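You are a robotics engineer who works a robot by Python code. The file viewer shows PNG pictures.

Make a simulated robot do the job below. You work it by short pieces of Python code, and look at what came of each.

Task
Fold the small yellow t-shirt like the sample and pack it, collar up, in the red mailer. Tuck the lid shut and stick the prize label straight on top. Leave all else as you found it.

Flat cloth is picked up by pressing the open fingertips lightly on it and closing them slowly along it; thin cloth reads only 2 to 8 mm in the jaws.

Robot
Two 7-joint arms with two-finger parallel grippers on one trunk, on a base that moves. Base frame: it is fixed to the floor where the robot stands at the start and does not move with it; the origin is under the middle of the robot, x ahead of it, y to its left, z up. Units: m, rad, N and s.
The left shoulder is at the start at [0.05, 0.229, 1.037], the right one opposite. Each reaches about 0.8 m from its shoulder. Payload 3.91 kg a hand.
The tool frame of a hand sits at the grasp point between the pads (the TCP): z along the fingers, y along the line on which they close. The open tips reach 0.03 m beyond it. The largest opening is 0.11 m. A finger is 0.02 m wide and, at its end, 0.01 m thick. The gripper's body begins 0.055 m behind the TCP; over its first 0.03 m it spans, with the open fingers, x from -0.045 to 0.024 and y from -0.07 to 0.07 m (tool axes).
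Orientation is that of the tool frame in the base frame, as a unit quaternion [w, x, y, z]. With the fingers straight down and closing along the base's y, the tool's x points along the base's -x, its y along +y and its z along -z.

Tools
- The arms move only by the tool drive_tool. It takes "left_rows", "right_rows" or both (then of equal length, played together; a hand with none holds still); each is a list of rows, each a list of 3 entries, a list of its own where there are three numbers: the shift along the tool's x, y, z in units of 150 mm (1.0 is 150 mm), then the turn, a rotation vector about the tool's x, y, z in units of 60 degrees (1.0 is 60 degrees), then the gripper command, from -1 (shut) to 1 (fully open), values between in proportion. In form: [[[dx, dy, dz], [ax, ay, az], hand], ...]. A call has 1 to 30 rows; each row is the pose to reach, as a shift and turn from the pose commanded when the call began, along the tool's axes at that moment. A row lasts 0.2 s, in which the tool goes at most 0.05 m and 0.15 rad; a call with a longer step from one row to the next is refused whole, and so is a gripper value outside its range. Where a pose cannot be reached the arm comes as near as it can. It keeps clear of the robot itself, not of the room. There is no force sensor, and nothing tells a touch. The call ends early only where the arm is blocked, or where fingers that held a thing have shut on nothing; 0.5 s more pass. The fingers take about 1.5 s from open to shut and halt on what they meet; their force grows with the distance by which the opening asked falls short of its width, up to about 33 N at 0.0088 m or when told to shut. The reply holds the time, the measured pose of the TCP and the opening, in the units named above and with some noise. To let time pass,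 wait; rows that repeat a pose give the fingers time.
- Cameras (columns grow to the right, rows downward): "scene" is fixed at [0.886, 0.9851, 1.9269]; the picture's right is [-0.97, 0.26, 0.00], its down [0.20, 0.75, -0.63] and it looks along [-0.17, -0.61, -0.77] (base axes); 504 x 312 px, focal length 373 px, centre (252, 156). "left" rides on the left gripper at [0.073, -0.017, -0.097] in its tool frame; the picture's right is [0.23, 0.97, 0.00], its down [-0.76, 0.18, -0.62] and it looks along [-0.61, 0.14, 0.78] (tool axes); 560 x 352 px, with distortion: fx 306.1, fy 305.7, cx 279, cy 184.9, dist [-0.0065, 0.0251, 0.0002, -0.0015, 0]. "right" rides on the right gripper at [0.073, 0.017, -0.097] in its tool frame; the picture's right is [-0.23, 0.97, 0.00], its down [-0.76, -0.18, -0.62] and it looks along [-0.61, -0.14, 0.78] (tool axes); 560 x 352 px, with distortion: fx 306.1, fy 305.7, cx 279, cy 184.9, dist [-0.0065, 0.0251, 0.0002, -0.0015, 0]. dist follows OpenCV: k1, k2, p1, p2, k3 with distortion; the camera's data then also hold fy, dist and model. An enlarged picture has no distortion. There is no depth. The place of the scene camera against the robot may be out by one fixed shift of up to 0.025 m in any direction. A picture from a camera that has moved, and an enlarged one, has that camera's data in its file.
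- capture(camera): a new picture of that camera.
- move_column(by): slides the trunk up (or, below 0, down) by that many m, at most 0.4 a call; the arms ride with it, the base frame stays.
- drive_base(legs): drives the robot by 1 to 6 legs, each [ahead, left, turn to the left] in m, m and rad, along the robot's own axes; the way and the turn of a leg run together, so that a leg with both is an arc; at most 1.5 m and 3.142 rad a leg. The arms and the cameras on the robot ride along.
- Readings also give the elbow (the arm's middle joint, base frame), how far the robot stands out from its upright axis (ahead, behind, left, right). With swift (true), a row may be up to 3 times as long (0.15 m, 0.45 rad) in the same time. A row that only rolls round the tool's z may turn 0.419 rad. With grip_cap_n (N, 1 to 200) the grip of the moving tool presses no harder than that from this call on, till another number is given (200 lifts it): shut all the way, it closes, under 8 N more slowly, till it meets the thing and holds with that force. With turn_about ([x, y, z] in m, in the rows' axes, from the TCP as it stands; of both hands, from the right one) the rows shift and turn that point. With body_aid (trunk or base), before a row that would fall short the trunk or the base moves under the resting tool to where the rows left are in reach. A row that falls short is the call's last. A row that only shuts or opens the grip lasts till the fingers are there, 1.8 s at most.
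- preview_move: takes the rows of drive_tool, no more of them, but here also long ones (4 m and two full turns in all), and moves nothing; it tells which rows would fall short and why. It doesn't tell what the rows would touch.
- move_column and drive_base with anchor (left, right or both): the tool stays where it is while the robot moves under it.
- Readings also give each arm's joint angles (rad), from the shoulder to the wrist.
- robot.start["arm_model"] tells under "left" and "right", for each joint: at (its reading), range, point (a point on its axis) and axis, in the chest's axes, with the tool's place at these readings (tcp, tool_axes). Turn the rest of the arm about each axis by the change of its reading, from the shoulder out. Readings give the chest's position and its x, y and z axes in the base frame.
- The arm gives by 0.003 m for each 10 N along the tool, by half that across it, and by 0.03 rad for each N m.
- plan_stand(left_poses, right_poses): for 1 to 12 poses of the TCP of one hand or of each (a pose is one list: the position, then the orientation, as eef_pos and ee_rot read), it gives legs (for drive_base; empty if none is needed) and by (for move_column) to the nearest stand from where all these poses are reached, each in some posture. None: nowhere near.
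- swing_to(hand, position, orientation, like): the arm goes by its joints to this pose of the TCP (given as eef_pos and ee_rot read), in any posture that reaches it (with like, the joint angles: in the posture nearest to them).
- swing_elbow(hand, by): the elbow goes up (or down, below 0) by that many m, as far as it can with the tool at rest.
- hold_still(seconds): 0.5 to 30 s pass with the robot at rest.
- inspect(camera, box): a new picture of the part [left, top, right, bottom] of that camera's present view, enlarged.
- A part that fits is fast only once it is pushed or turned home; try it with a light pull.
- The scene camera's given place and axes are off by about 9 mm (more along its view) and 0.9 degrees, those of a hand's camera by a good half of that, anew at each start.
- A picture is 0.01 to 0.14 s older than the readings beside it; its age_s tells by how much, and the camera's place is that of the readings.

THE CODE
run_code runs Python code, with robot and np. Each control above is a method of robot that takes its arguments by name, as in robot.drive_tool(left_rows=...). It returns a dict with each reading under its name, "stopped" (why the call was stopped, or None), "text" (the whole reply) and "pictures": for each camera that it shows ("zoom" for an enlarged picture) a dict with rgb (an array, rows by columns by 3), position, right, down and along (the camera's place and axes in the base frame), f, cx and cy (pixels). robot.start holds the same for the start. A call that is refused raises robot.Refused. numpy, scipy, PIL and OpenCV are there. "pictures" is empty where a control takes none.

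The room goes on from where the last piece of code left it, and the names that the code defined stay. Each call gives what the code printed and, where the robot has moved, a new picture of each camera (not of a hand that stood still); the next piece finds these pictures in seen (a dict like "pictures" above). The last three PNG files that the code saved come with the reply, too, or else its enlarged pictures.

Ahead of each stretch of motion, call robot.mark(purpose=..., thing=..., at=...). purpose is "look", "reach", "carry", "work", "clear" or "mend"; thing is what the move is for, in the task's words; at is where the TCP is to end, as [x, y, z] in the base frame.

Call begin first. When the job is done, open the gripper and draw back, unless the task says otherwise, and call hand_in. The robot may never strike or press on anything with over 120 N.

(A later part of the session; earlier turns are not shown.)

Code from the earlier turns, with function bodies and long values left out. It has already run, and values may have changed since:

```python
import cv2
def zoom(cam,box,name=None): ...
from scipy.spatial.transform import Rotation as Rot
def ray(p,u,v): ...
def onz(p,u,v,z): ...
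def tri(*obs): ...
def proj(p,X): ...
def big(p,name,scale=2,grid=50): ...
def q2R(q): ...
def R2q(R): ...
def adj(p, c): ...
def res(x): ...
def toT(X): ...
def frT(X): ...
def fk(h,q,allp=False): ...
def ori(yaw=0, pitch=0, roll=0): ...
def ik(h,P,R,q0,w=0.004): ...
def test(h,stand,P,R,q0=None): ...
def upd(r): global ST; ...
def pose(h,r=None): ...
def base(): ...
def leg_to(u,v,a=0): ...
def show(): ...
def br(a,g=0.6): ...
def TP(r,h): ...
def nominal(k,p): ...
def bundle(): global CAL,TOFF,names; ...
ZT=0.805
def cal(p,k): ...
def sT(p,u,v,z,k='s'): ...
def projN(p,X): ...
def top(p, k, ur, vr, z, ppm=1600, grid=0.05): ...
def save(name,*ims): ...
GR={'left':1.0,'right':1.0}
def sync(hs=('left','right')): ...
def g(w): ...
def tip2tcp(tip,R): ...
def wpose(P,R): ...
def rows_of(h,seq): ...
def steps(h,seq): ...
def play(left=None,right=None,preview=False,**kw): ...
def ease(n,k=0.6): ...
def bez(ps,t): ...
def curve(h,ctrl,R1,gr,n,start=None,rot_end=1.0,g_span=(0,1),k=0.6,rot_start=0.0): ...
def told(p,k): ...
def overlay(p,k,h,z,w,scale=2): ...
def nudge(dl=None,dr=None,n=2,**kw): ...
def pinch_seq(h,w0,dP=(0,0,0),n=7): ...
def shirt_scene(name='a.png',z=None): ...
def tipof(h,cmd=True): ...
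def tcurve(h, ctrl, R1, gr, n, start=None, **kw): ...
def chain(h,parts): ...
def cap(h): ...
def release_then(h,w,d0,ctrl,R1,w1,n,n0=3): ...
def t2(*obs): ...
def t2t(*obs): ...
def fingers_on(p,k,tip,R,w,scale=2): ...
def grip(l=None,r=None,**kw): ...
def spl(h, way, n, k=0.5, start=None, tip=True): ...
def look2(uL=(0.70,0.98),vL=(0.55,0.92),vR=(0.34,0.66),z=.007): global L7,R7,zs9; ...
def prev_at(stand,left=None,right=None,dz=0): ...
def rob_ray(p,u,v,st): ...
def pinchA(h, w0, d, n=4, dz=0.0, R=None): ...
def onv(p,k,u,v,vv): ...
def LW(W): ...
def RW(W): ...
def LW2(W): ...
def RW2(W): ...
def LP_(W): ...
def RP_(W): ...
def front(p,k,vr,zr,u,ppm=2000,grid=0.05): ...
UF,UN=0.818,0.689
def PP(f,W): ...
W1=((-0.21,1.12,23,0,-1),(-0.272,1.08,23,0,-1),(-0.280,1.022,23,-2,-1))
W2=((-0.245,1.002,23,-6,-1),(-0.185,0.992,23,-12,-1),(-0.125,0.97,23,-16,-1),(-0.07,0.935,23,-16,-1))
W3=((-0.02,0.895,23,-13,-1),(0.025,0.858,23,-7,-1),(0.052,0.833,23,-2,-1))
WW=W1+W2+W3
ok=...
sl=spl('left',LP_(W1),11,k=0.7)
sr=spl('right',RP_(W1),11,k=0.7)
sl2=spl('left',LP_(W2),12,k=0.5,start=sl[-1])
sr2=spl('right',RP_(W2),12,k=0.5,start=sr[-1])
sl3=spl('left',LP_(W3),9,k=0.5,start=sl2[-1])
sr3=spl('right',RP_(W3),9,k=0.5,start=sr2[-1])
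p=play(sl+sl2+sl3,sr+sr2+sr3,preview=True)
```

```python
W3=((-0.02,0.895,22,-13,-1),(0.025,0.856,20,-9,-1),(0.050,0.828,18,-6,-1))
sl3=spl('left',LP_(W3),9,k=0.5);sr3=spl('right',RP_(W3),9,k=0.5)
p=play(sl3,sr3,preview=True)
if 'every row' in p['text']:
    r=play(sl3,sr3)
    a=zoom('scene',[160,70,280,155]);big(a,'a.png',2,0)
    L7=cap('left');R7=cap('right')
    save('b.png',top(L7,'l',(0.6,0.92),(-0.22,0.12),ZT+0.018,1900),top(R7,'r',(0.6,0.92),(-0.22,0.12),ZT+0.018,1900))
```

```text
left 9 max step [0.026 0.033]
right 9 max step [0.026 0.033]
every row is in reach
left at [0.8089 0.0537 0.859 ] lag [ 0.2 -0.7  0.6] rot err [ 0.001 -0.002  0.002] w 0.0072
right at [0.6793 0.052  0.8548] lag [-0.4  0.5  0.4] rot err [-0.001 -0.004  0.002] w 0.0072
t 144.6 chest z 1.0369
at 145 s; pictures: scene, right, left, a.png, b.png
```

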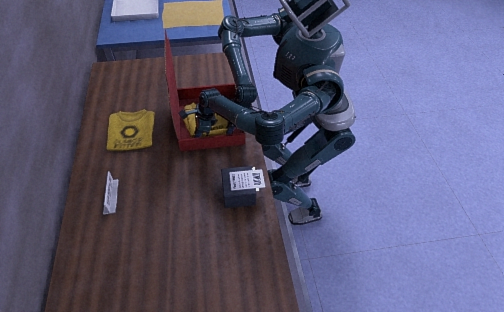

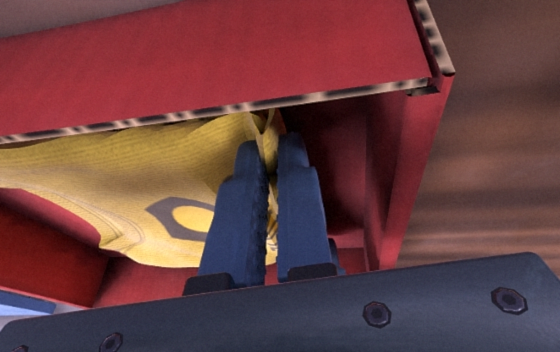

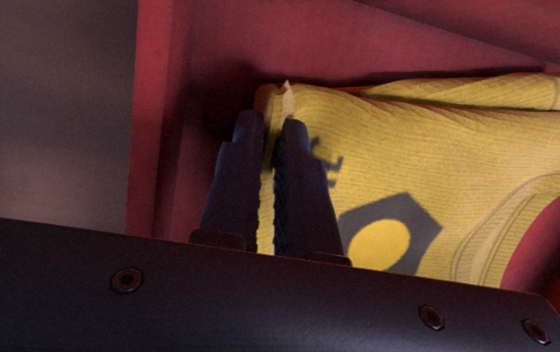

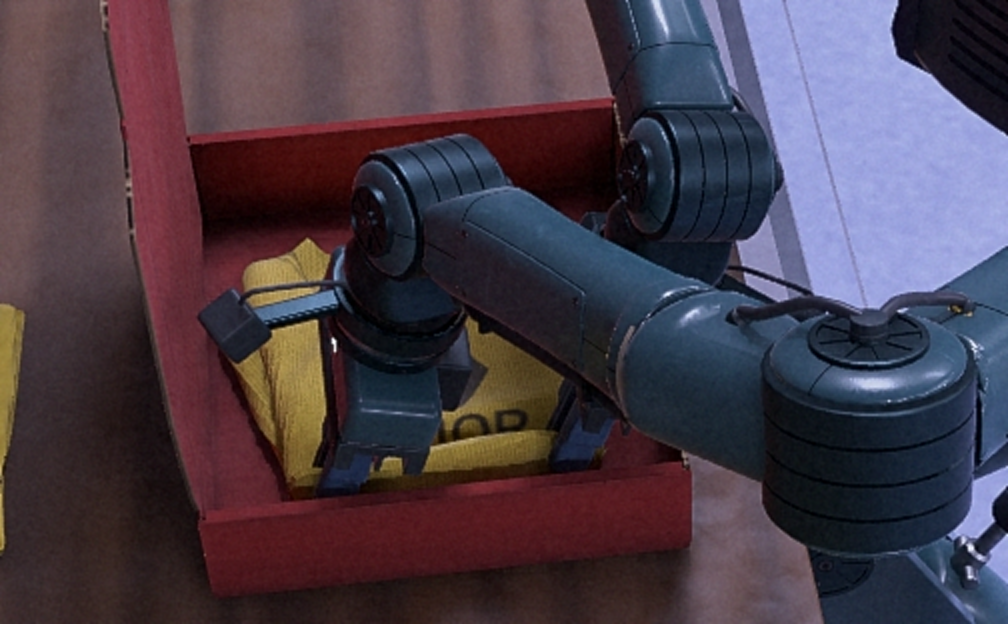

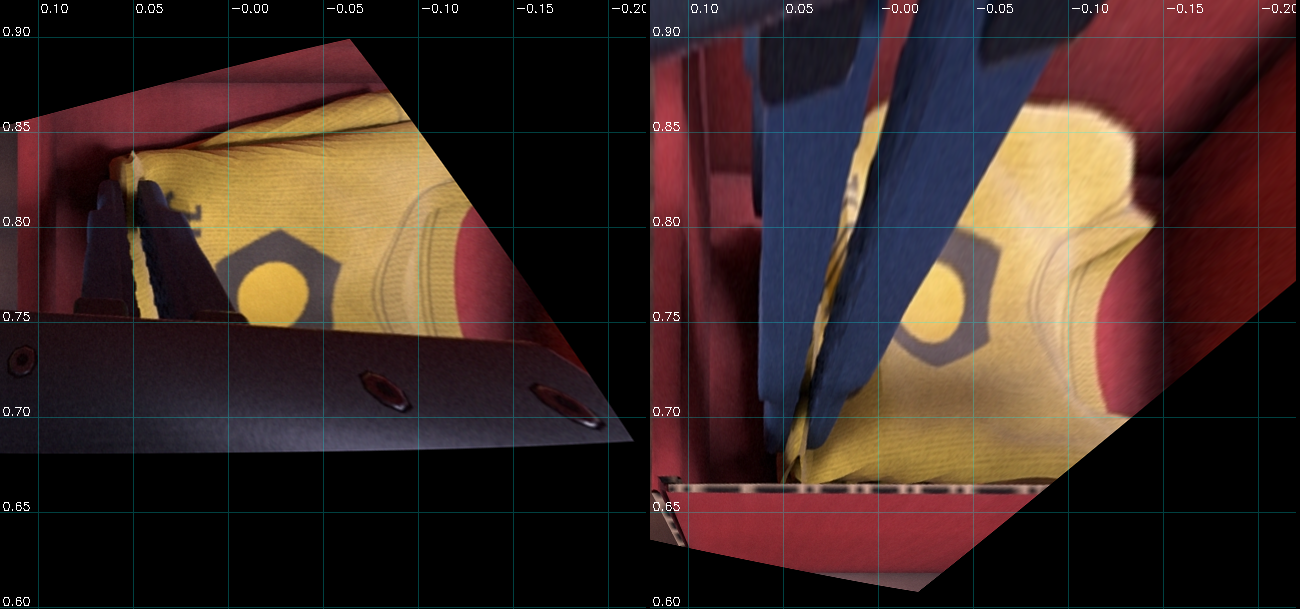

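```python
robot.mark(purpose='clear',thing='t-shirt in the red mailer',at=frT([0.77,0.03,1.03]).tolist())
sl=spl('left',[([UF,0.055,0.831],ori(180,18,-4),g(0.018)),([UF,0.063,0.838],ori(180,18,0),g(0.022)),([0.812,0.063,0.875],ori(178,18,0),g(0.026)),([0.80,0.06,0.93],ori(168,14,0),g(0.03)),([0.78,0.06,0.99],ori(155,8,0),g(0.03))],11,k=0.2)
sr=spl('right',[([UN,0.052,0.827],ori(0,18,-4),g(0.018)),([UN,0.060,0.834],ori(0,18,0),g(0.022)),([0.686,0.058,0.872],ori(-2,18,0),g(0.026)),([0.675,0.02,0.93],ori(-8,12,0),g(0.03)),([0.67,-0.07,0.99],ori(-14,0,0),g(0.03))],11,k=0.2)
p=play(sl,sr,preview=True)
if 'every row' in p['text']:
    r=play(sl,sr)
    a=zoom('scene',[160,70,280,155]);big(a,'a.png',2,0)
    L7=cap('left');R7=cap('right')
    save('b.png',top(L7,'l',(0.6,0.92),(-0.22,0.12),ZT+0.02,1900),top(R7,'r',(0.6,0.92),(-0.22,0.12),ZT+0.02,1900))
```

```text
left 11 max step [0.028 0.106]
right 11 max step [0.048 0.099]
every row is in reach
left at [0.7762 0.0597 1.0197] lag [ 0.3 -0.3 -0. ] rot err [-0.     0.002  0.   ] w 0.0299
right at [ 0.6692 -0.0697  1.0204] lag [-0.8  0.3  0.4] rot err [ 0.004 -0.004 -0.001] w 0.0296
t 147.4 chest z 1.0369
at 147 s; pictures: scene, right, left, a.png, b.png
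```

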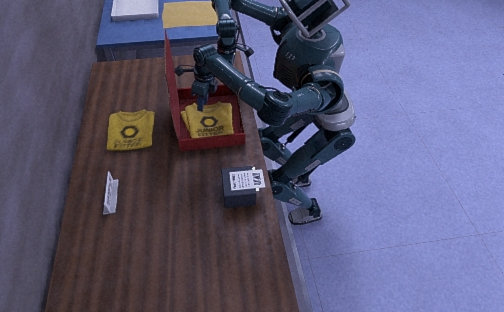

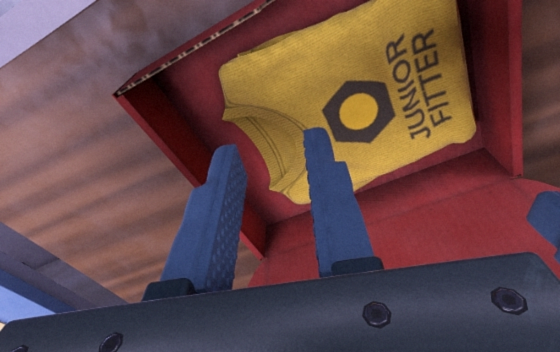

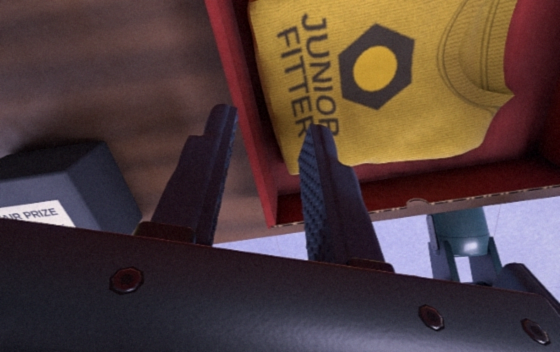

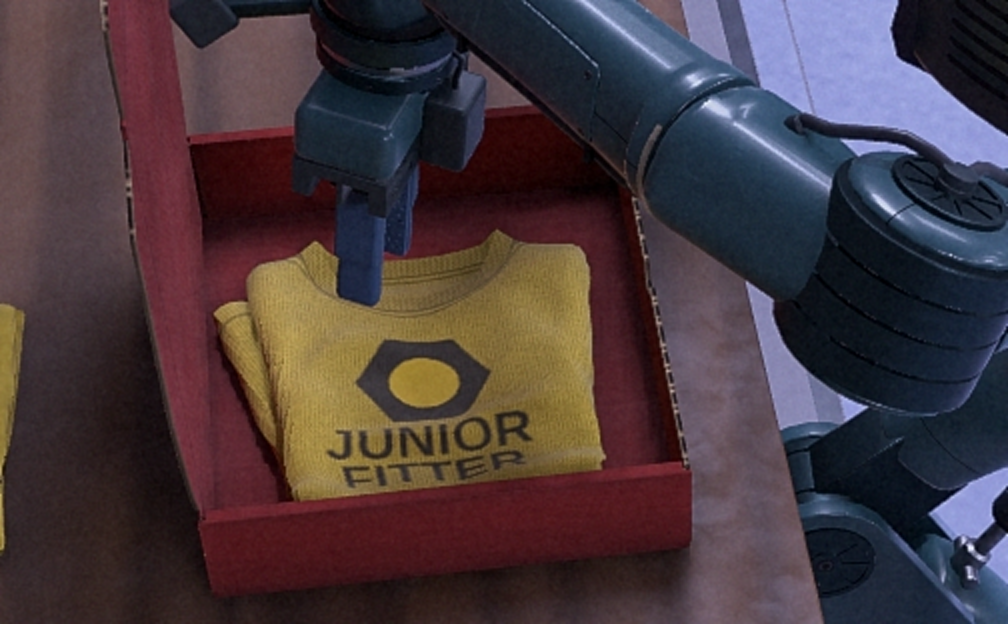

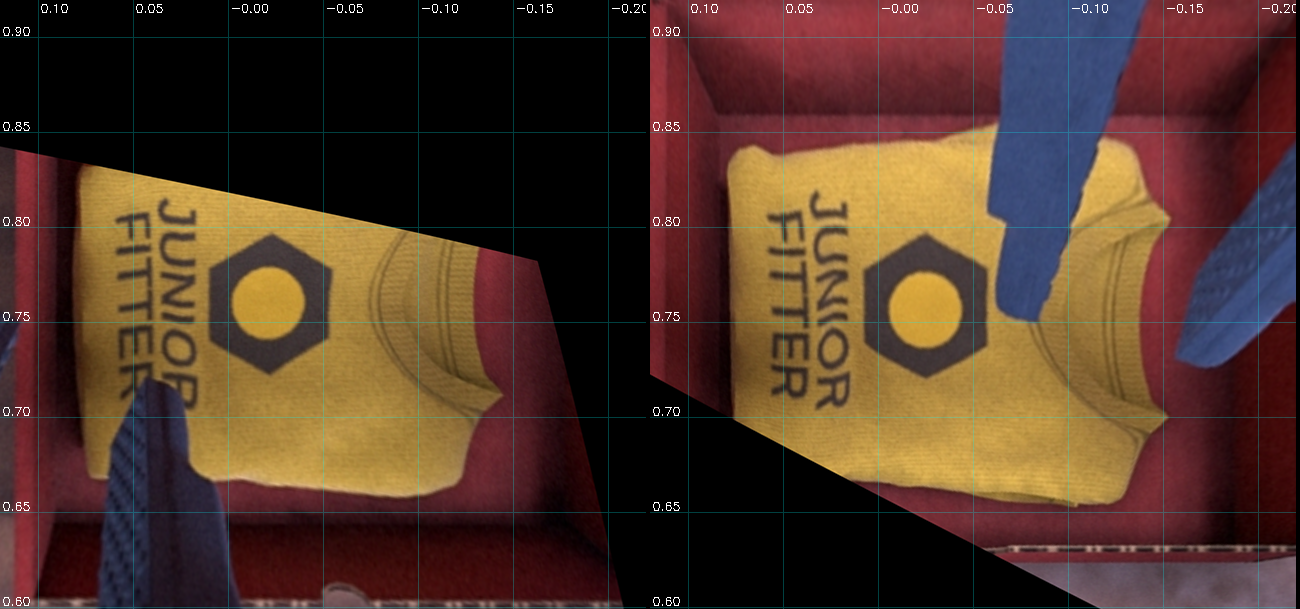

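```python
a=zoom('scene',[176,92,226,140]);b=zoom('right',[250,140,450,265])
big(dict(rgb=br(a['rgb'],.85)),'a.png',2,50);big(dict(rgb=br(b['rgb'],.85)),'b.png',2,50)
zbox=zoom('scene',[165,78,255,155])
save('c.png',top(zbox,'s',(0.61,0.91),(-0.22,0.12),ZT+0.012,2400))
sc1,rc1=a,b
```

```text
at 147 s; pictures: a.png, b.png, c.png
```

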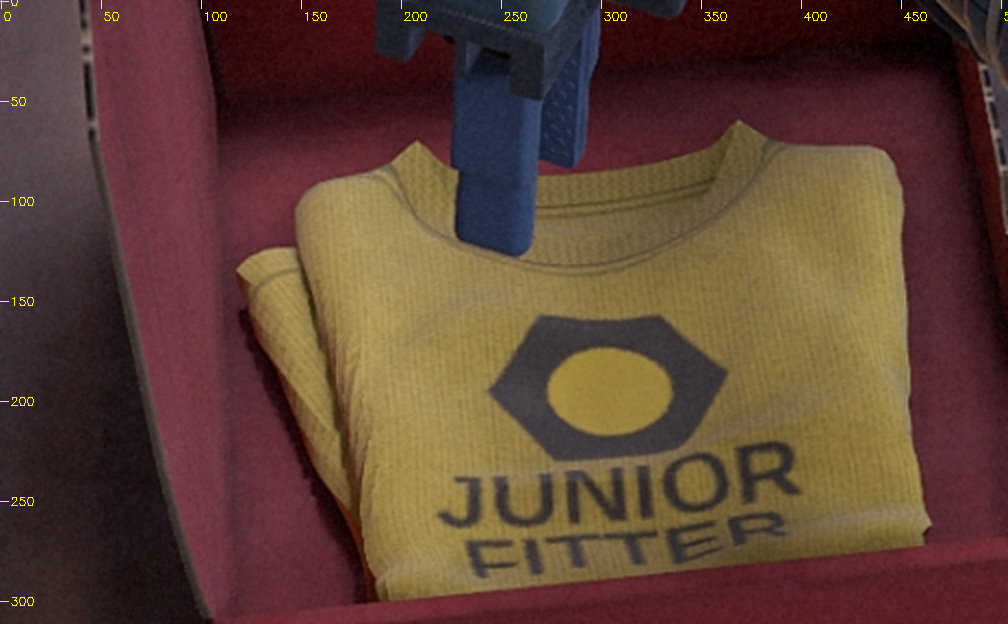

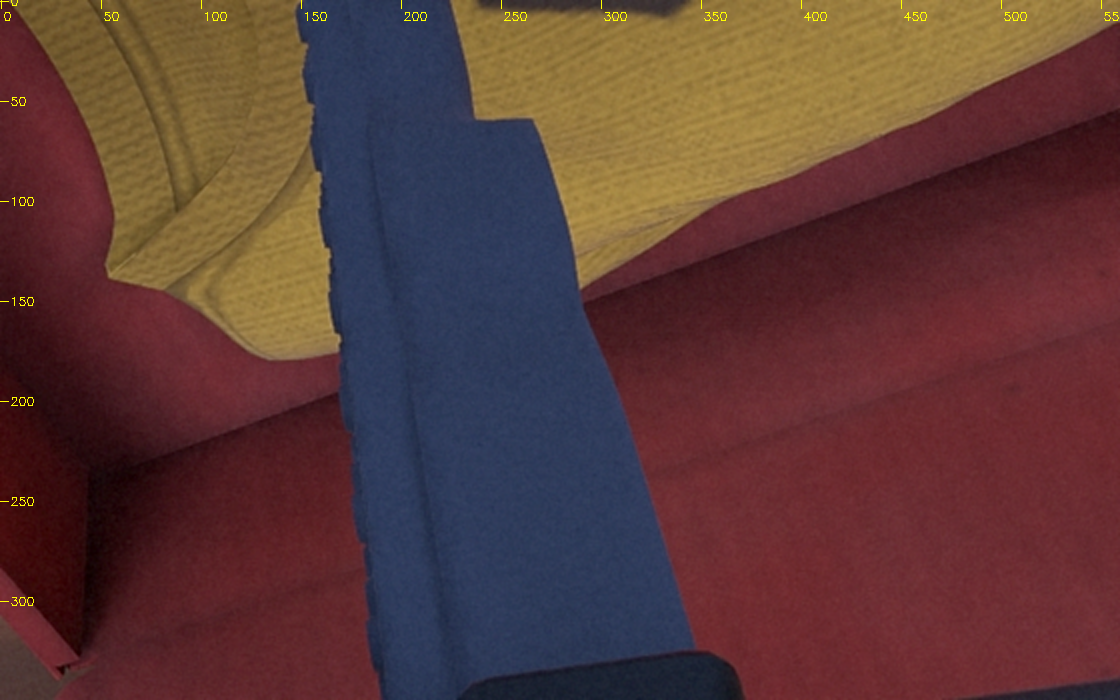

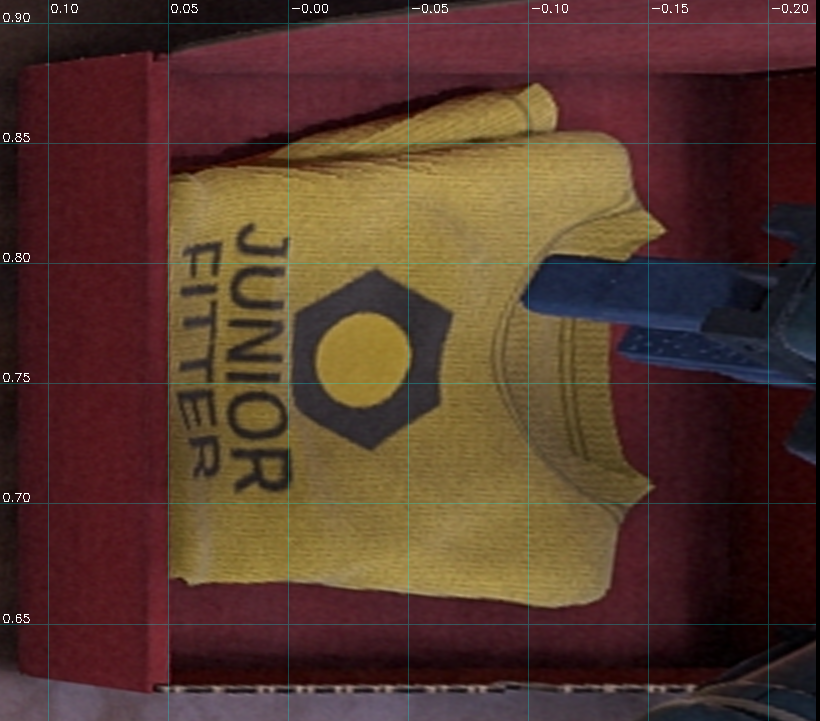

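```python
robot.mark(purpose='mend',thing='hem corner of the t-shirt peeking out in the mailer',at=frT([0.854,-0.079,0.843]).tolist())
Rl=ori(180,27);Rr=ori(0,2)
sl=tcurve('left',[[0.80,-0.06,0.95],[0.862,-0.079,0.89],[0.8655,-0.079,0.8155]],Rl,g(0.026),13,k=0.8,rot_end=0.6)
sr=tcurve('right',[[0.672,-0.10,0.93],[0.673,-0.105,0.88],[0.673,-0.105,0.8085]],Rr,g(0.014),13,k=0.8,rot_end=0.6)
for s in sl[::2]+[sl[-1]]: print((s[0]+s[1]@[0.105,0,-0.11]).round(3),end=' ')
p=play(sl,sr,preview=True)
if 'every row' in p['text']:
    r=play(sl,sr)
    a=zoom('left',[120,20,440,220]);b=zoom('scene',[170,80,260,140]);save('a.png',br(a['rgb'],.8),br(b['rgb'],.8))
```

```text
[0.854 0.011 1.141] [ 0.854 -0.007  1.135] [ 0.856 -0.033  1.12 ] [ 0.861 -0.055  1.09 ] [ 0.881 -0.073  1.046] [ 0.893 -0.078  1.008] [ 0.895 -0.079  0.988] [ 0.895 -0.079  0.988] left 13 max step [0.029 0.102]
right 13 max step [0.021 0.046]
every row is in reach
left at [ 0.8521 -0.0793  0.8451] lag [ 0.2 -0.3  2.9] rot err [-0.003 -0.013  0.   ] w 0.0241
right at [ 0.6716 -0.1043  0.8422] lag [-0.3  0.7  3.7] rot err [ 0.006 -0.003  0.   ] w 0.0125
t 150.6 chest z 1.0363
at 151 s; pictures: scene, right, left, a.png
```

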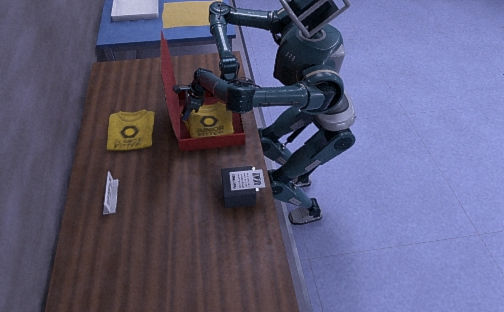

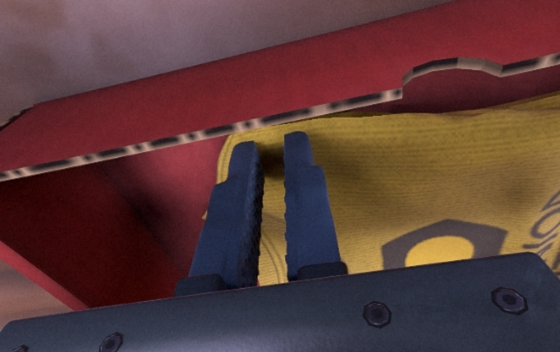

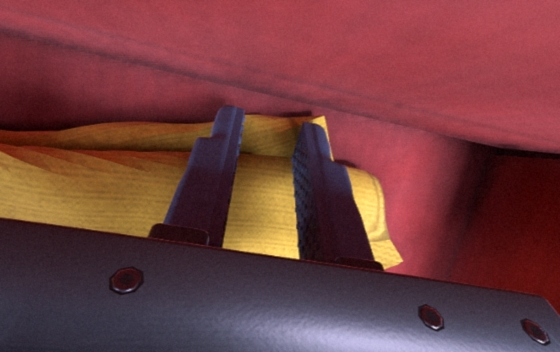

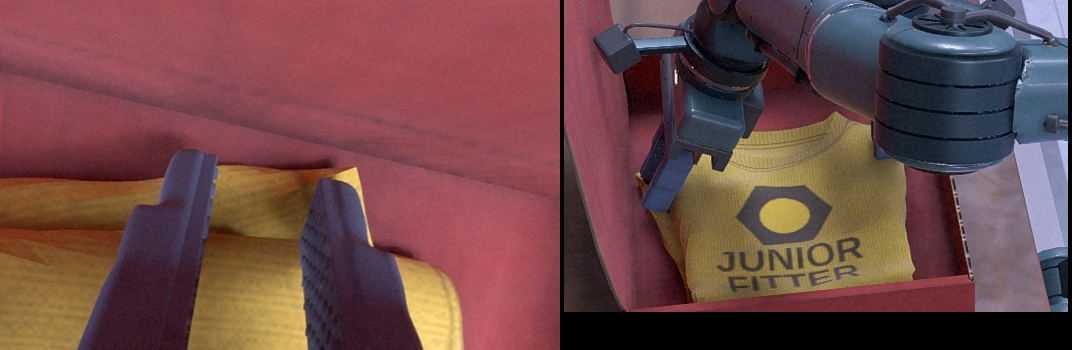

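```python
tl=tipof('left');tr=tipof('right')
sl=tcurve('left',[tl+[-0.024,0,0.0012]],Rl,GR['left'],5);sr=tcurve('right',[tr+[0.003,0,0.001]],Rr,GR['right'],5)
r=play(sl,sr)
robot.mark(purpose='clear',thing='t-shirt in the red mailer',at=frT([0.78,0.02,1.0]).tolist())
tl=tipof('left');tr=tipof('right')
sl=spl('left',[(tl+[0.001,0,0.025],ori(180,27),g(.026)),(tl+[-0.015,0.015,0.08],ori(172,24),g(.028)),([0.79,0.02,0.97],ori(150,12),g(0.03))],9,k=0.3)
sr=spl('right',[(tr+[0,0,0.025],ori(0,2),g(.014)),(tr+[0,-0.005,0.085],ori(-8,0),g(.022)),([0.69,-0.15,0.97],ori(-30,0),g(0.03))],9,k=0.3)
p=play(sl,sr,preview=True)
if 'every row' in p['text']:
    r=play(sl,sr)
    a=zoom('scene',[150,20,270,155]);big(a,'a.png',2,50);zb2=a
    zbox=zoom('scene',[165,78,255,155]);L7=cap('left');R7=cap('right')
    save('b.png',top(zbox,'s',(0.61,0.91),(-0.22,0.12),ZT+0.016,1900),top(R7,'r',(0.61,0.91),(-0.22,0.12),ZT+0.02,1900))
```

```text
left at [ 0.8282 -0.0798  0.8452] lag [ 0.3 -0.8  1.8] rot err [-0.003 -0.002  0.   ] w 0.0238
right at [ 0.6733 -0.1044  0.8422] lag [-1.7  0.6  2.7] rot err [0.006 0.003 0.002] w 0.0125
t 152.6 chest z 1.0361
left 9 max step [0.04  0.154]
right 9 max step [0.029 0.136]
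every row is in reach
Traceback (most recent call last):
  File "code89", line 10, in <module>
    r=play(sl,sr)
  File "code21", line 27, in play
    r=robot.drive_tool(**{h+'_rows':rows_of(h,s[i:i+30]) for h,s in seqs.items()},**kw);upd(r)
Refused: row 7 steps farther than a row can; nothing moved
at 153 s; pictures: scene, left
```

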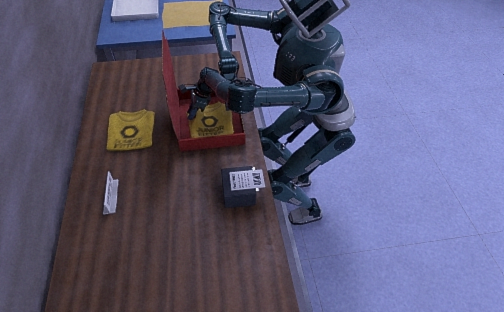

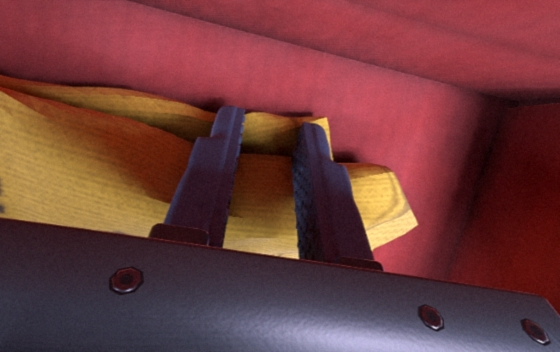

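```python
sl=spl('left',[(tl+[0.001,0,0.025],ori(180,27),g(.026)),(tl+[-0.015,0.015,0.08],ori(172,24),g(.028)),([0.79,0.02,0.97],ori(150,12),g(0.03))],10,k=0.3)
sr=spl('right',[(tr+[0,0,0.025],ori(0,2),g(.014)),(tr+[0,-0.005,0.085],ori(-8,0),g(.022)),([0.69,-0.15,0.97],ori(-30,0),g(0.03))],10,k=0.3)
def go(sl=None,sr=None,**kw):
    for h,s in(('left',sl),('right',sr)):
        if s is not None:
            m=steps(h,s)
            if m[0]>0.0495 or m[1]>0.149: print('step too long',h,m);return False
    p=play(sl,sr,preview=True)
    if 'every row' not in p['text']: return False
    r=play(sl,sr,**kw);return not r.get('stopped')
if go(sl,sr):
    a=zoom('scene',[150,20,270,155]);big(a,'a.png',2,50);zb2=a
    zbox=zoom('scene',[165,78,255,155]);L7=cap('left');R7=cap('right')
    save('b.png',top(zbox,'s',(0.61,0.91),(-0.22,0.12),ZT+0.016,1900),top(R7,'r',(0.61,0.91),(-0.22,0.12),ZT+0.02,1900))
```

```text
left 10 max step [0.036 0.135]
right 10 max step [0.026 0.119]
every row is in reach
left at [0.7835 0.0195 0.9999] lag [-0.3 -0.5  0.6] rot err [-0.001  0.001  0.004] w 0.0299
right at [ 0.6901 -0.15    1.0004] lag [ 0.1 -0.   0.4] rot err [-0.    -0.002  0.003] w 0.0284
t 155.4 chest z 1.0375
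at 155 s; pictures: scene, right, left, a.png, b.png
```

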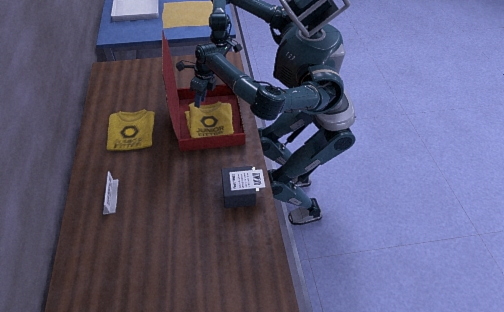

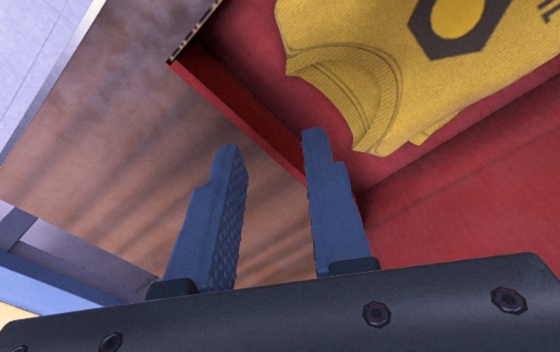

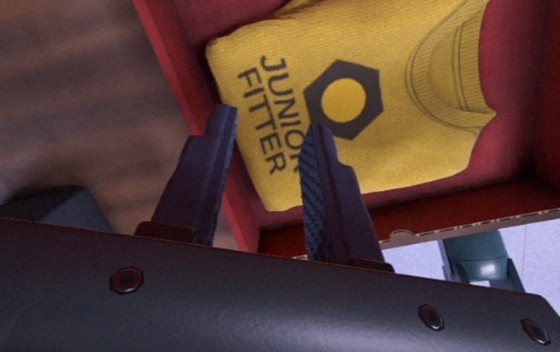

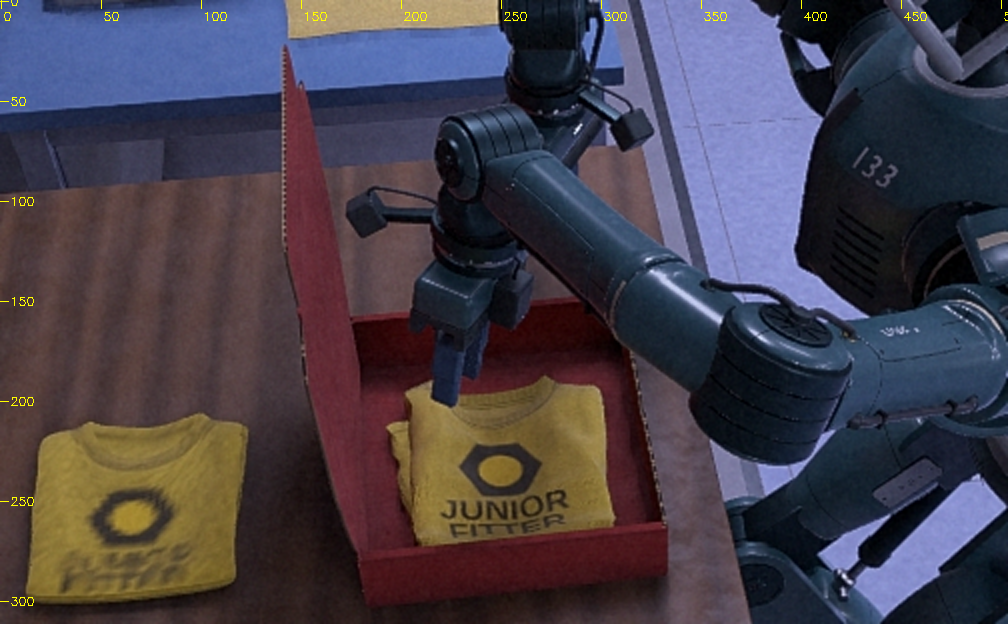

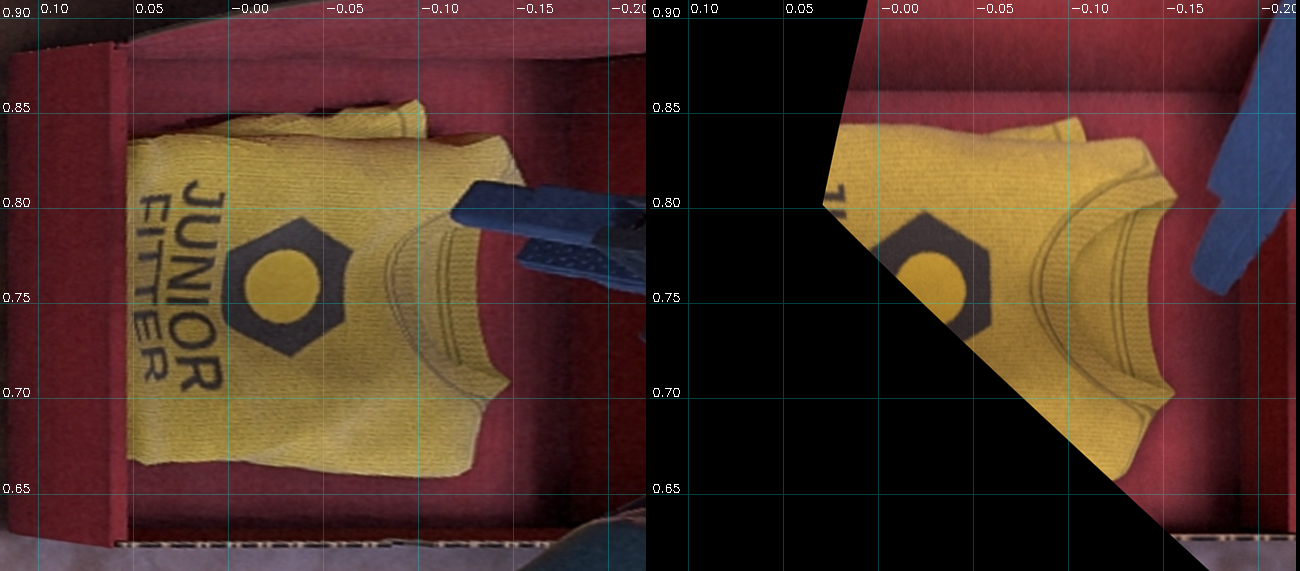

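```python
zl4=zoom('scene',[150,22,210,82]);zl5=zoom('scene',[150,70,210,150]);zb3=zoom('scene',[165,78,255,155])
big(zl4,'a.png',2,50);big(zl5,'b.png',2,50);big(zb3,'c.png',2,50)
```

```text
at 155 s; pictures: a.png, b.png, c.png
```

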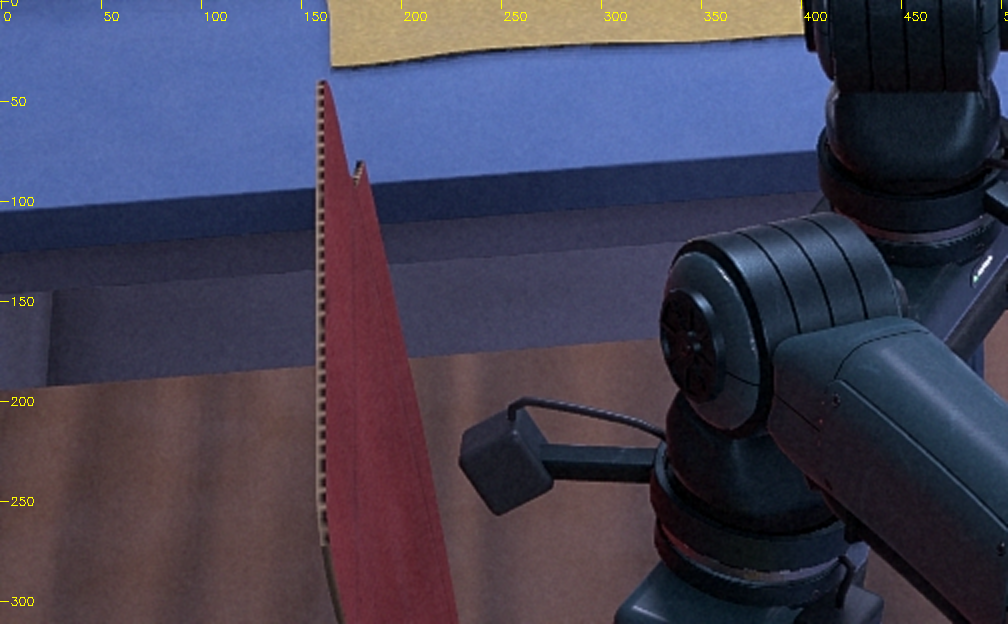

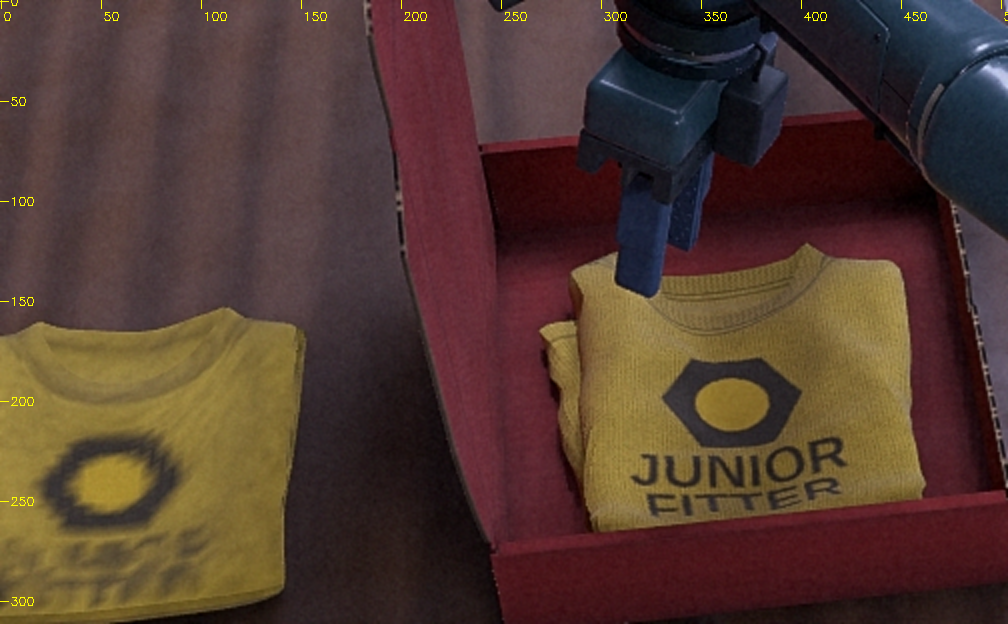

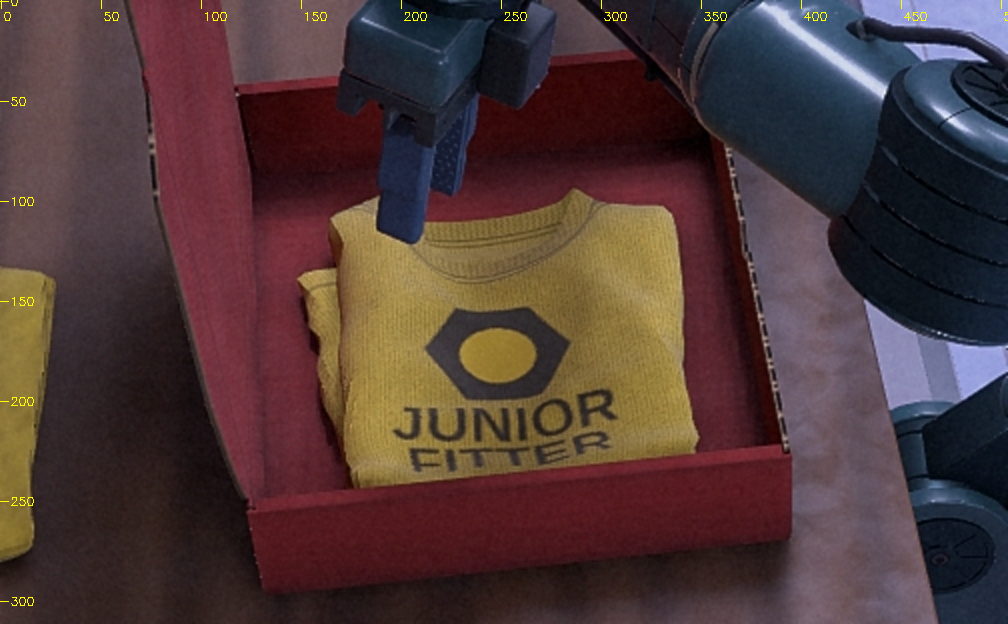

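```python
HG=np.array([0.8805,0,0.860]);CV={'left':0.090,'right':-0.195};SG={'left':1,'right':-1}
def Ry(a): return Rot.from_euler('y',a,degrees=True).as_matrix()
def Rz(a): return Rot.from_euler('z',a,degrees=True).as_matrix()
def wing(h,phi,th,back=0,r=0.036,s=0.216,tilt=18,off=(0,0,0)):
    sg=SG[h];R0=ori(90*sg,0,-tilt*sg);p=np.array([0,r*sg,s])-R0[:,2]*back
    M=Ry(th-90);Rw=Rz(phi*sg)
    return HG+[0,CV[h],0]+M@Rw@p+np.array(off),M@Rw@R0
def WP(h,L,**kw): return [(tip2tcp(*wing(h,*a,**kw)),wing(h,*a,**kw)[1]) for a in L]
L=[(0,92,0.055),(0,92,0),(45,90,0),(90,88,0),(120,88,0),(92,88,0),(92,70,0),(92,50,0),(92,35,0),(92,22,0)]
for st,dz in(((0.317,-0.12),0.13),((0.317,-0.052),0.13),((0.29,-0.052),0.15),((0.26,-0.052),0.2)):
    prev_at(st,WP('left',L),WP('right',L),dz)
```

```text
(0.317, -0.12) 0.13 left hand would fall short: row 8, 9, 10 (row 8: joint 4 at its end (1 is at the shoulder); short by 0.052 m and 0.209 rad; another posture of the arm reaches the last pose; with body_aid the robot looks for a place from which the rows are in reach)
right hand would fall short: row 5, 6, 9, 10 (row 5: joint 7 at its end (1 is at the shoulder); short by 0.007 m and 1.693 rad; no clear posture reaches the last pose from here; it does with the base -0.071 m ahead and 0.071 to the left; it does with the tool turned by [0.035, -0.017, 0.524] rad about the base axes; with body_aid the robot looks for a place from which the rows are in reach)
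(0.317, -0.052) 0.13 left hand would fall short: row 8, 9, 10 (row 8: joint 4 at its end (1 is at the shoulder); short by 0.039 m and 0.157 rad; no clear posture reaches the last pose from here; it does with the base -0.071 m ahead and 0.071 to the left; it does with the tool turned by [-0.017, 0.0, -0.262] rad about the base axes; with body_aid the robot looks for a place from which the rows are in reach)
right hand would fall short: row 5, 6, 8, 9, 10 (row 5: joint 7 at its end (1 is at the shoulder); short by 0.007 m and 1.745 rad; no clear posture reaches the last pose from here; it does with the base 0.071 m ahead and 0.071 to the left; it does with the tool turned by [0.017, -0.017, 0.262] rad about the base axes; with body_aid the robot looks for a place from which the rows are in reach)
(0.29, -0.052) 0.15 left hand would fall short: row 8, 9, 10 (row 8: joint 4 at its end (1 is at the shoulder); short by 0.011 m and 0.052 rad; another posture of the arm reaches the last pose; with body_aid the robot looks for a place from which the rows are in reach)
right hand would fall short: row 5, 6, 8, 9, 10 (row 5: joint 7 at its end (1 is at the shoulder); short by 0.008 m and 1.85 rad; another posture of the arm reaches the last pose; with body_aid the robot looks for a place from which the rows are in reach)
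(0.26, -0.052) 0.2 left hand would fall short: row 9, 10 (row 9: joint 3, 5 at its end (1 is at the shoulder); short by 0.053 m and 0.209 rad; another posture of the arm reaches the last pose; with body_aid the robot looks for a place from which the rows are in reach)
right hand would fall short: row 5, 6, 9, 10 (row 5: joint 7 at its end (1 is at the shoulder); short by 0.008 m and 1.937 rad; another posture of the arm reaches the last pose; with body_aid the robot looks for a place from which the rows are in reach)
at 155 s; pictures: scene
```

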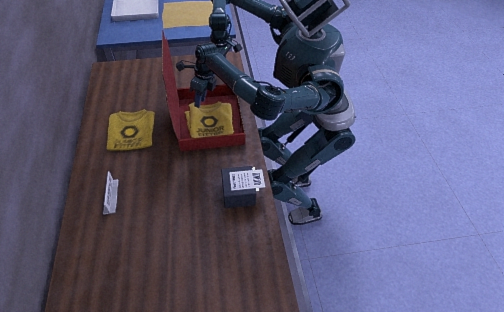

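```python
robot.mark(purpose='reach',thing='side wings of the mailer lid',at=frT(tip2tcp(*wing('left',0,92))).tolist())
r=upd(robot.move_column(by=0.13));sync();print(tipof('left'),tipof('right'))
pl,Rl=wing('left',0,92,0.05);pr,Rr=wing('right',0,92,0.05);print(pl,pr)
sl=spl('left',[([0.80,0.085,1.135],ori(125,6,-7),g(0.03)),([0.845,0.135,1.15],ori(102,1,-14),g(0.03)),(pl,Rl,g(0.03))],11,k=0.3)
sr=spl('right',[([0.755,-0.205,1.135],ori(-55,0,7),g(0.03)),([0.835,-0.243,1.15],ori(-78,0,14),g(0.03)),(pr,Rr,g(0.03))],11,k=0.3)
def clear_of_lid(s):
    # least gap of the camera and the body to the upright lid (positive is clear)
    m=1
    for P,R,_ in s:
        for q in [[x,y,z] for x in(0.065,0.108) for y in(-0.04,0.04) for z in(-0.085,-0.135)]+[[x,y,-0.055] for x in(-0.045,0.024) for y in(-.07,.07)]:
            X=P+R@q;top_=1.163 if -0.195<X[1]<0.09 else (1.105 if -0.25<X[1]<0.145 else 0)
            m=min(m,max(0.884-X[0],X[2]-top_))
    return round(m,3)
print(clear_of_lid(sl),clear_of_lid(sr))
if min(clear_of_lid(sl),clear_of_lid(sr))>0.01 and go(sl,sr):
    L11=cap('left');R11=cap('right')
```

```text
[0.7903 0.0202 1.0993] [ 0.69   -0.1503  1.099 ]
[0.8897 0.1415 1.1234] [ 0.8897 -0.2465  1.1234]
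0.051 0.065
left 11 max step [0.027 0.134]
right 11 max step [0.032 0.135]
every row is in reach
left at [0.8909 0.1495 1.1525] lag [ 0.2 -1.2  0.6] rot err [-0.002 -0.001 -0.009] w 0.0299
right at [ 0.8903 -0.2556  1.1525] lag [-0.4  0.1  0.6] rot err [-0.002  0.002 -0.002] w 0.0284
t 160.3 chest z 1.1668
at 160 s; pictures: scene, right, left
```

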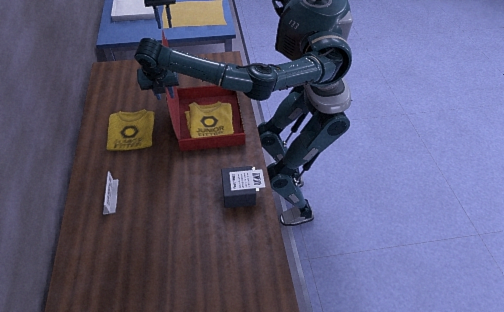

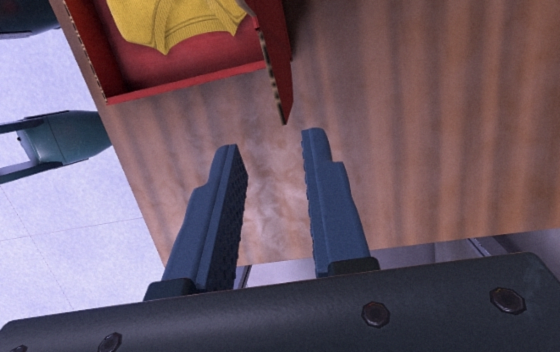

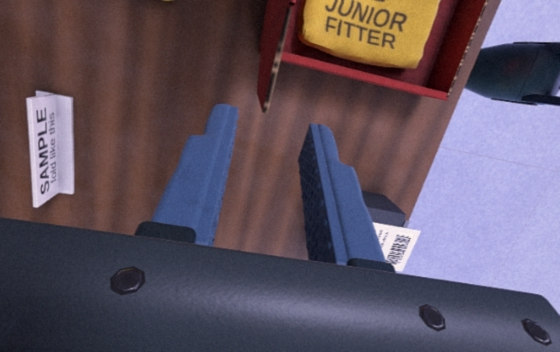

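```python
a=zoom('left',[200,0,380,135]);b=zoom('right',[190,10,370,145])
def lidpts(h,phi,th):
    sg=SG[h];M=Ry(th-90);Rw=Rz(phi*sg)
    return [HG+[0,CV[h],0]+M@Rw@np.array([0,r*sg,s]) for r,s in((0.008,0),(0.028,0.04),(0.049,0.105),(0.049,0.227),(0,0.244),(0,0.251))]
def drawpts(p,k,P,scale=2,col=(0,255,255),closed=False,c=None,im=None):
    if im is None: im=cv2.resize(br(p['rgb'],.85),None,fx=scale,fy=scale,interpolation=cv2.INTER_CUBIC)
    c=(told(p,k) if k!='s' else cal(p,k))
    pp=np.array([(proj(c,frT(X))+.5)*scale for X in P]).astype(np.int32)
    cv2.polylines(im,[pp],closed,col,1)
    for q in pp: cv2.circle(im,tuple(q),3,col,1)
    return im
save('a.png',drawpts(a,'l',lidpts('left',0,92))[:,200:800],drawpts(b,'r',lidpts('right',0,92))[:,300:900])
for z in(1.083,1.087,1.091): print(toT(onz(told(L11,'l'),265,111,z)),toT(onz(told(R11,'r'),285,124,z)))
print(lidpts('left',0,92)[3],lidpts('right',0,92)[3])
```

```text
[0.8892 0.1368 1.083 ] [ 0.8918 -0.2397  1.083 ]
[0.8896 0.1363 1.087 ] [ 0.8923 -0.2391  1.087 ]
[0.8899 0.1359 1.091 ] [ 0.8928 -0.2385  1.091 ]
[0.8884 0.139  1.0869] [ 0.8884 -0.244   1.0869]
at 160 s; pictures: a.png
```

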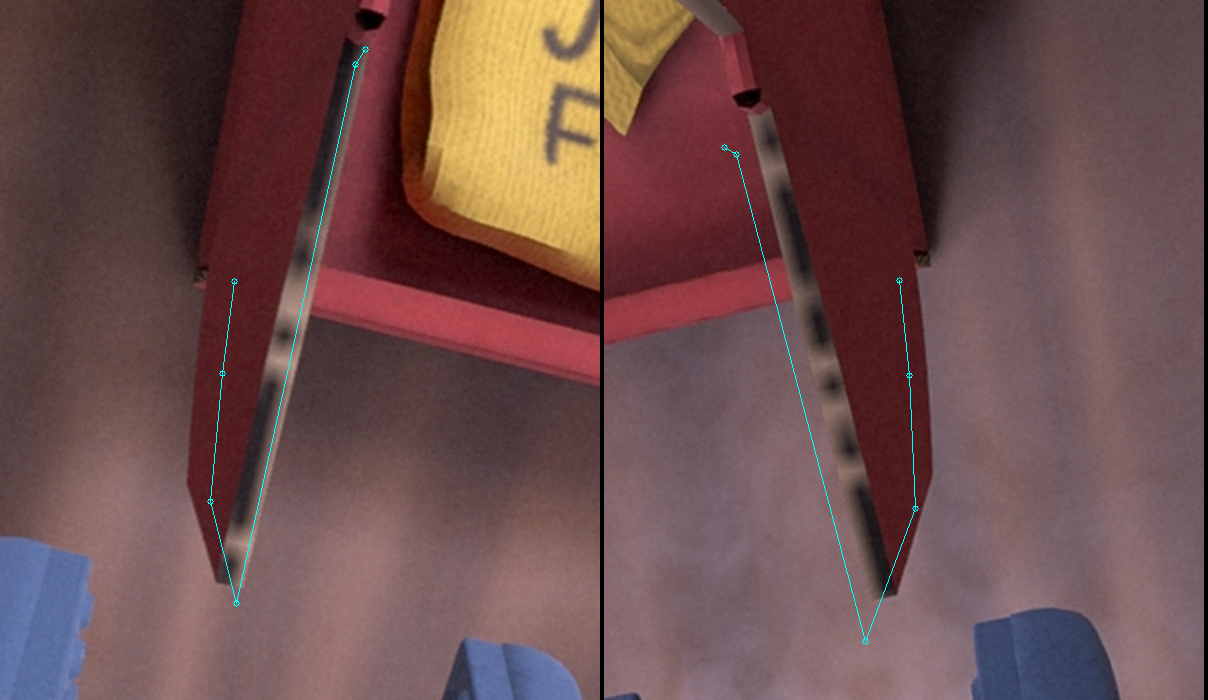

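```python
OFF={'left':(0.001,-0.002,0.0),'right':(0.004,0.004,-0.002)}
def W_(h,*a,**kw): return wing(h,*a,off=OFF[h],**kw)
pl,Rl=W_('left',0,92);pr,Rr=W_('right',0,92)
sl=tcurve('left',[W_('left',0,92,0.025)[0],pl],Rl,g(0.016),6,k=0.8,g_span=(0.4,1));sr=tcurve('right',[W_('right',0,92,0.025)[0],pr],Rr,g(0.016),6,k=0.8,g_span=(0.4,1))
if go(sl,sr):
    r=grip(-1,-1,grip_cap_n=8)
    a=zoom('left',[180,40,380,190]);b=zoom('right',[170,50,370,200]);save('a.png',br(a['rgb'],.8),br(b['rgb'],.8))
```

```text
left 6 max step [0.012 0.   ]
right 6 max step [0.012 0.   ]
every row is in reach
left at [0.8904 0.1324 1.1045] lag [ 0.4 -0.8  0.1] rot err [-0.001  0.    -0.007] w 0.0159
right at [ 0.8928 -0.2362  1.1027] lag [-0.2  0.1  0.3] rot err [-0.     0.003 -0.   ] w 0.0154
t 161.8 chest z 1.1668
left at [0.8907 0.1322 1.1046] lag [ 0.7 -1.1  0.2] rot err [ 0.001 -0.004 -0.006] w 0.002
right at [ 0.893  -0.2364  1.1027] lag [-0.  -0.1  0.3] rot err [ 0.001 -0.001 -0.001] w 0.0026
t 163.1 chest z 1.1668
at 163 s; pictures: scene, right, left, a.png
```

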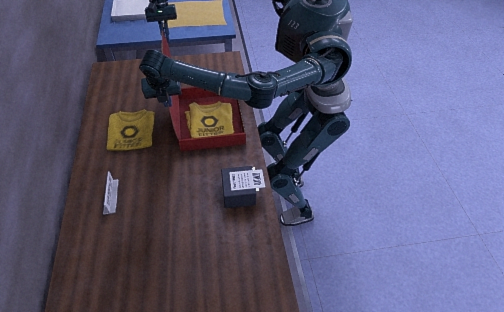

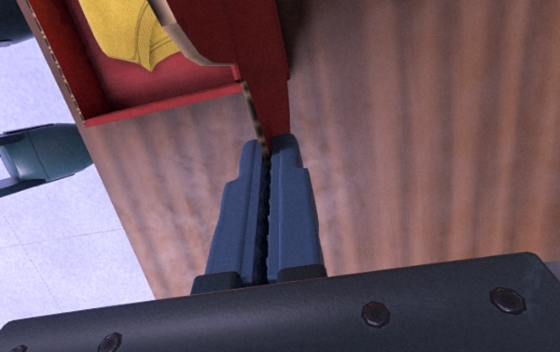

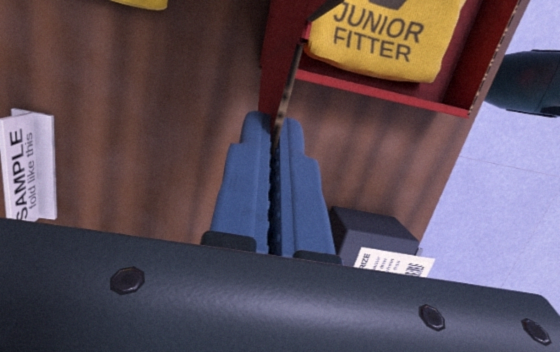

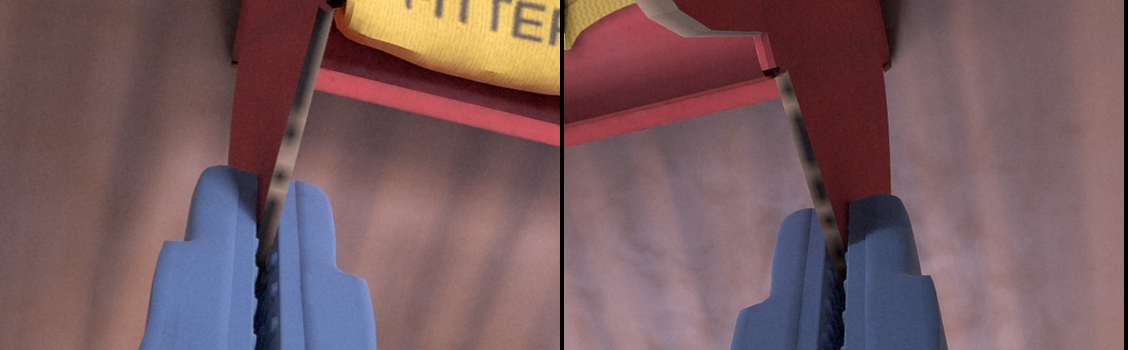

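```python
robot.mark(purpose='work',thing='fold in the side wings of the mailer lid',at=frT(tip2tcp(*W_('left',120,91))).tolist())
def wseq(h,a0,a1,n,gr=-1,k=0.3,**kw):
    out=[]
    for e in ease(n,k):
        a=np.array(a0,float)*(1-e)+np.array(a1,float)*e;P,R=W_(h,*a,**kw);out.append((tip2tcp(P,R),R,gr))
    return out
sl=wseq('left',(0,92),(120,91),18);sr=wseq('right',(0,92),(120,91),18)
if go(sl,sr):
    a=zoom('scene',[140,0,280,155]);big(a,'a.png',2,0)
```

```text
left 18 max step [0.006 0.136]
right 18 max step [0.006 0.136]
every row is in reach
left at [0.8472 0.0651 1.1051] lag [ 0.6 -0.3 -0.1] rot err [-0.002  0.006 -0.003] w 0.0029
right at [ 0.8495 -0.1691  1.1035] lag [-0.1 -0.7  0.3] rot err [0.004 0.004 0.001] w 0.0026
t 167.1 chest z 1.166
at 167 s; pictures: scene, right, left, a.png
```

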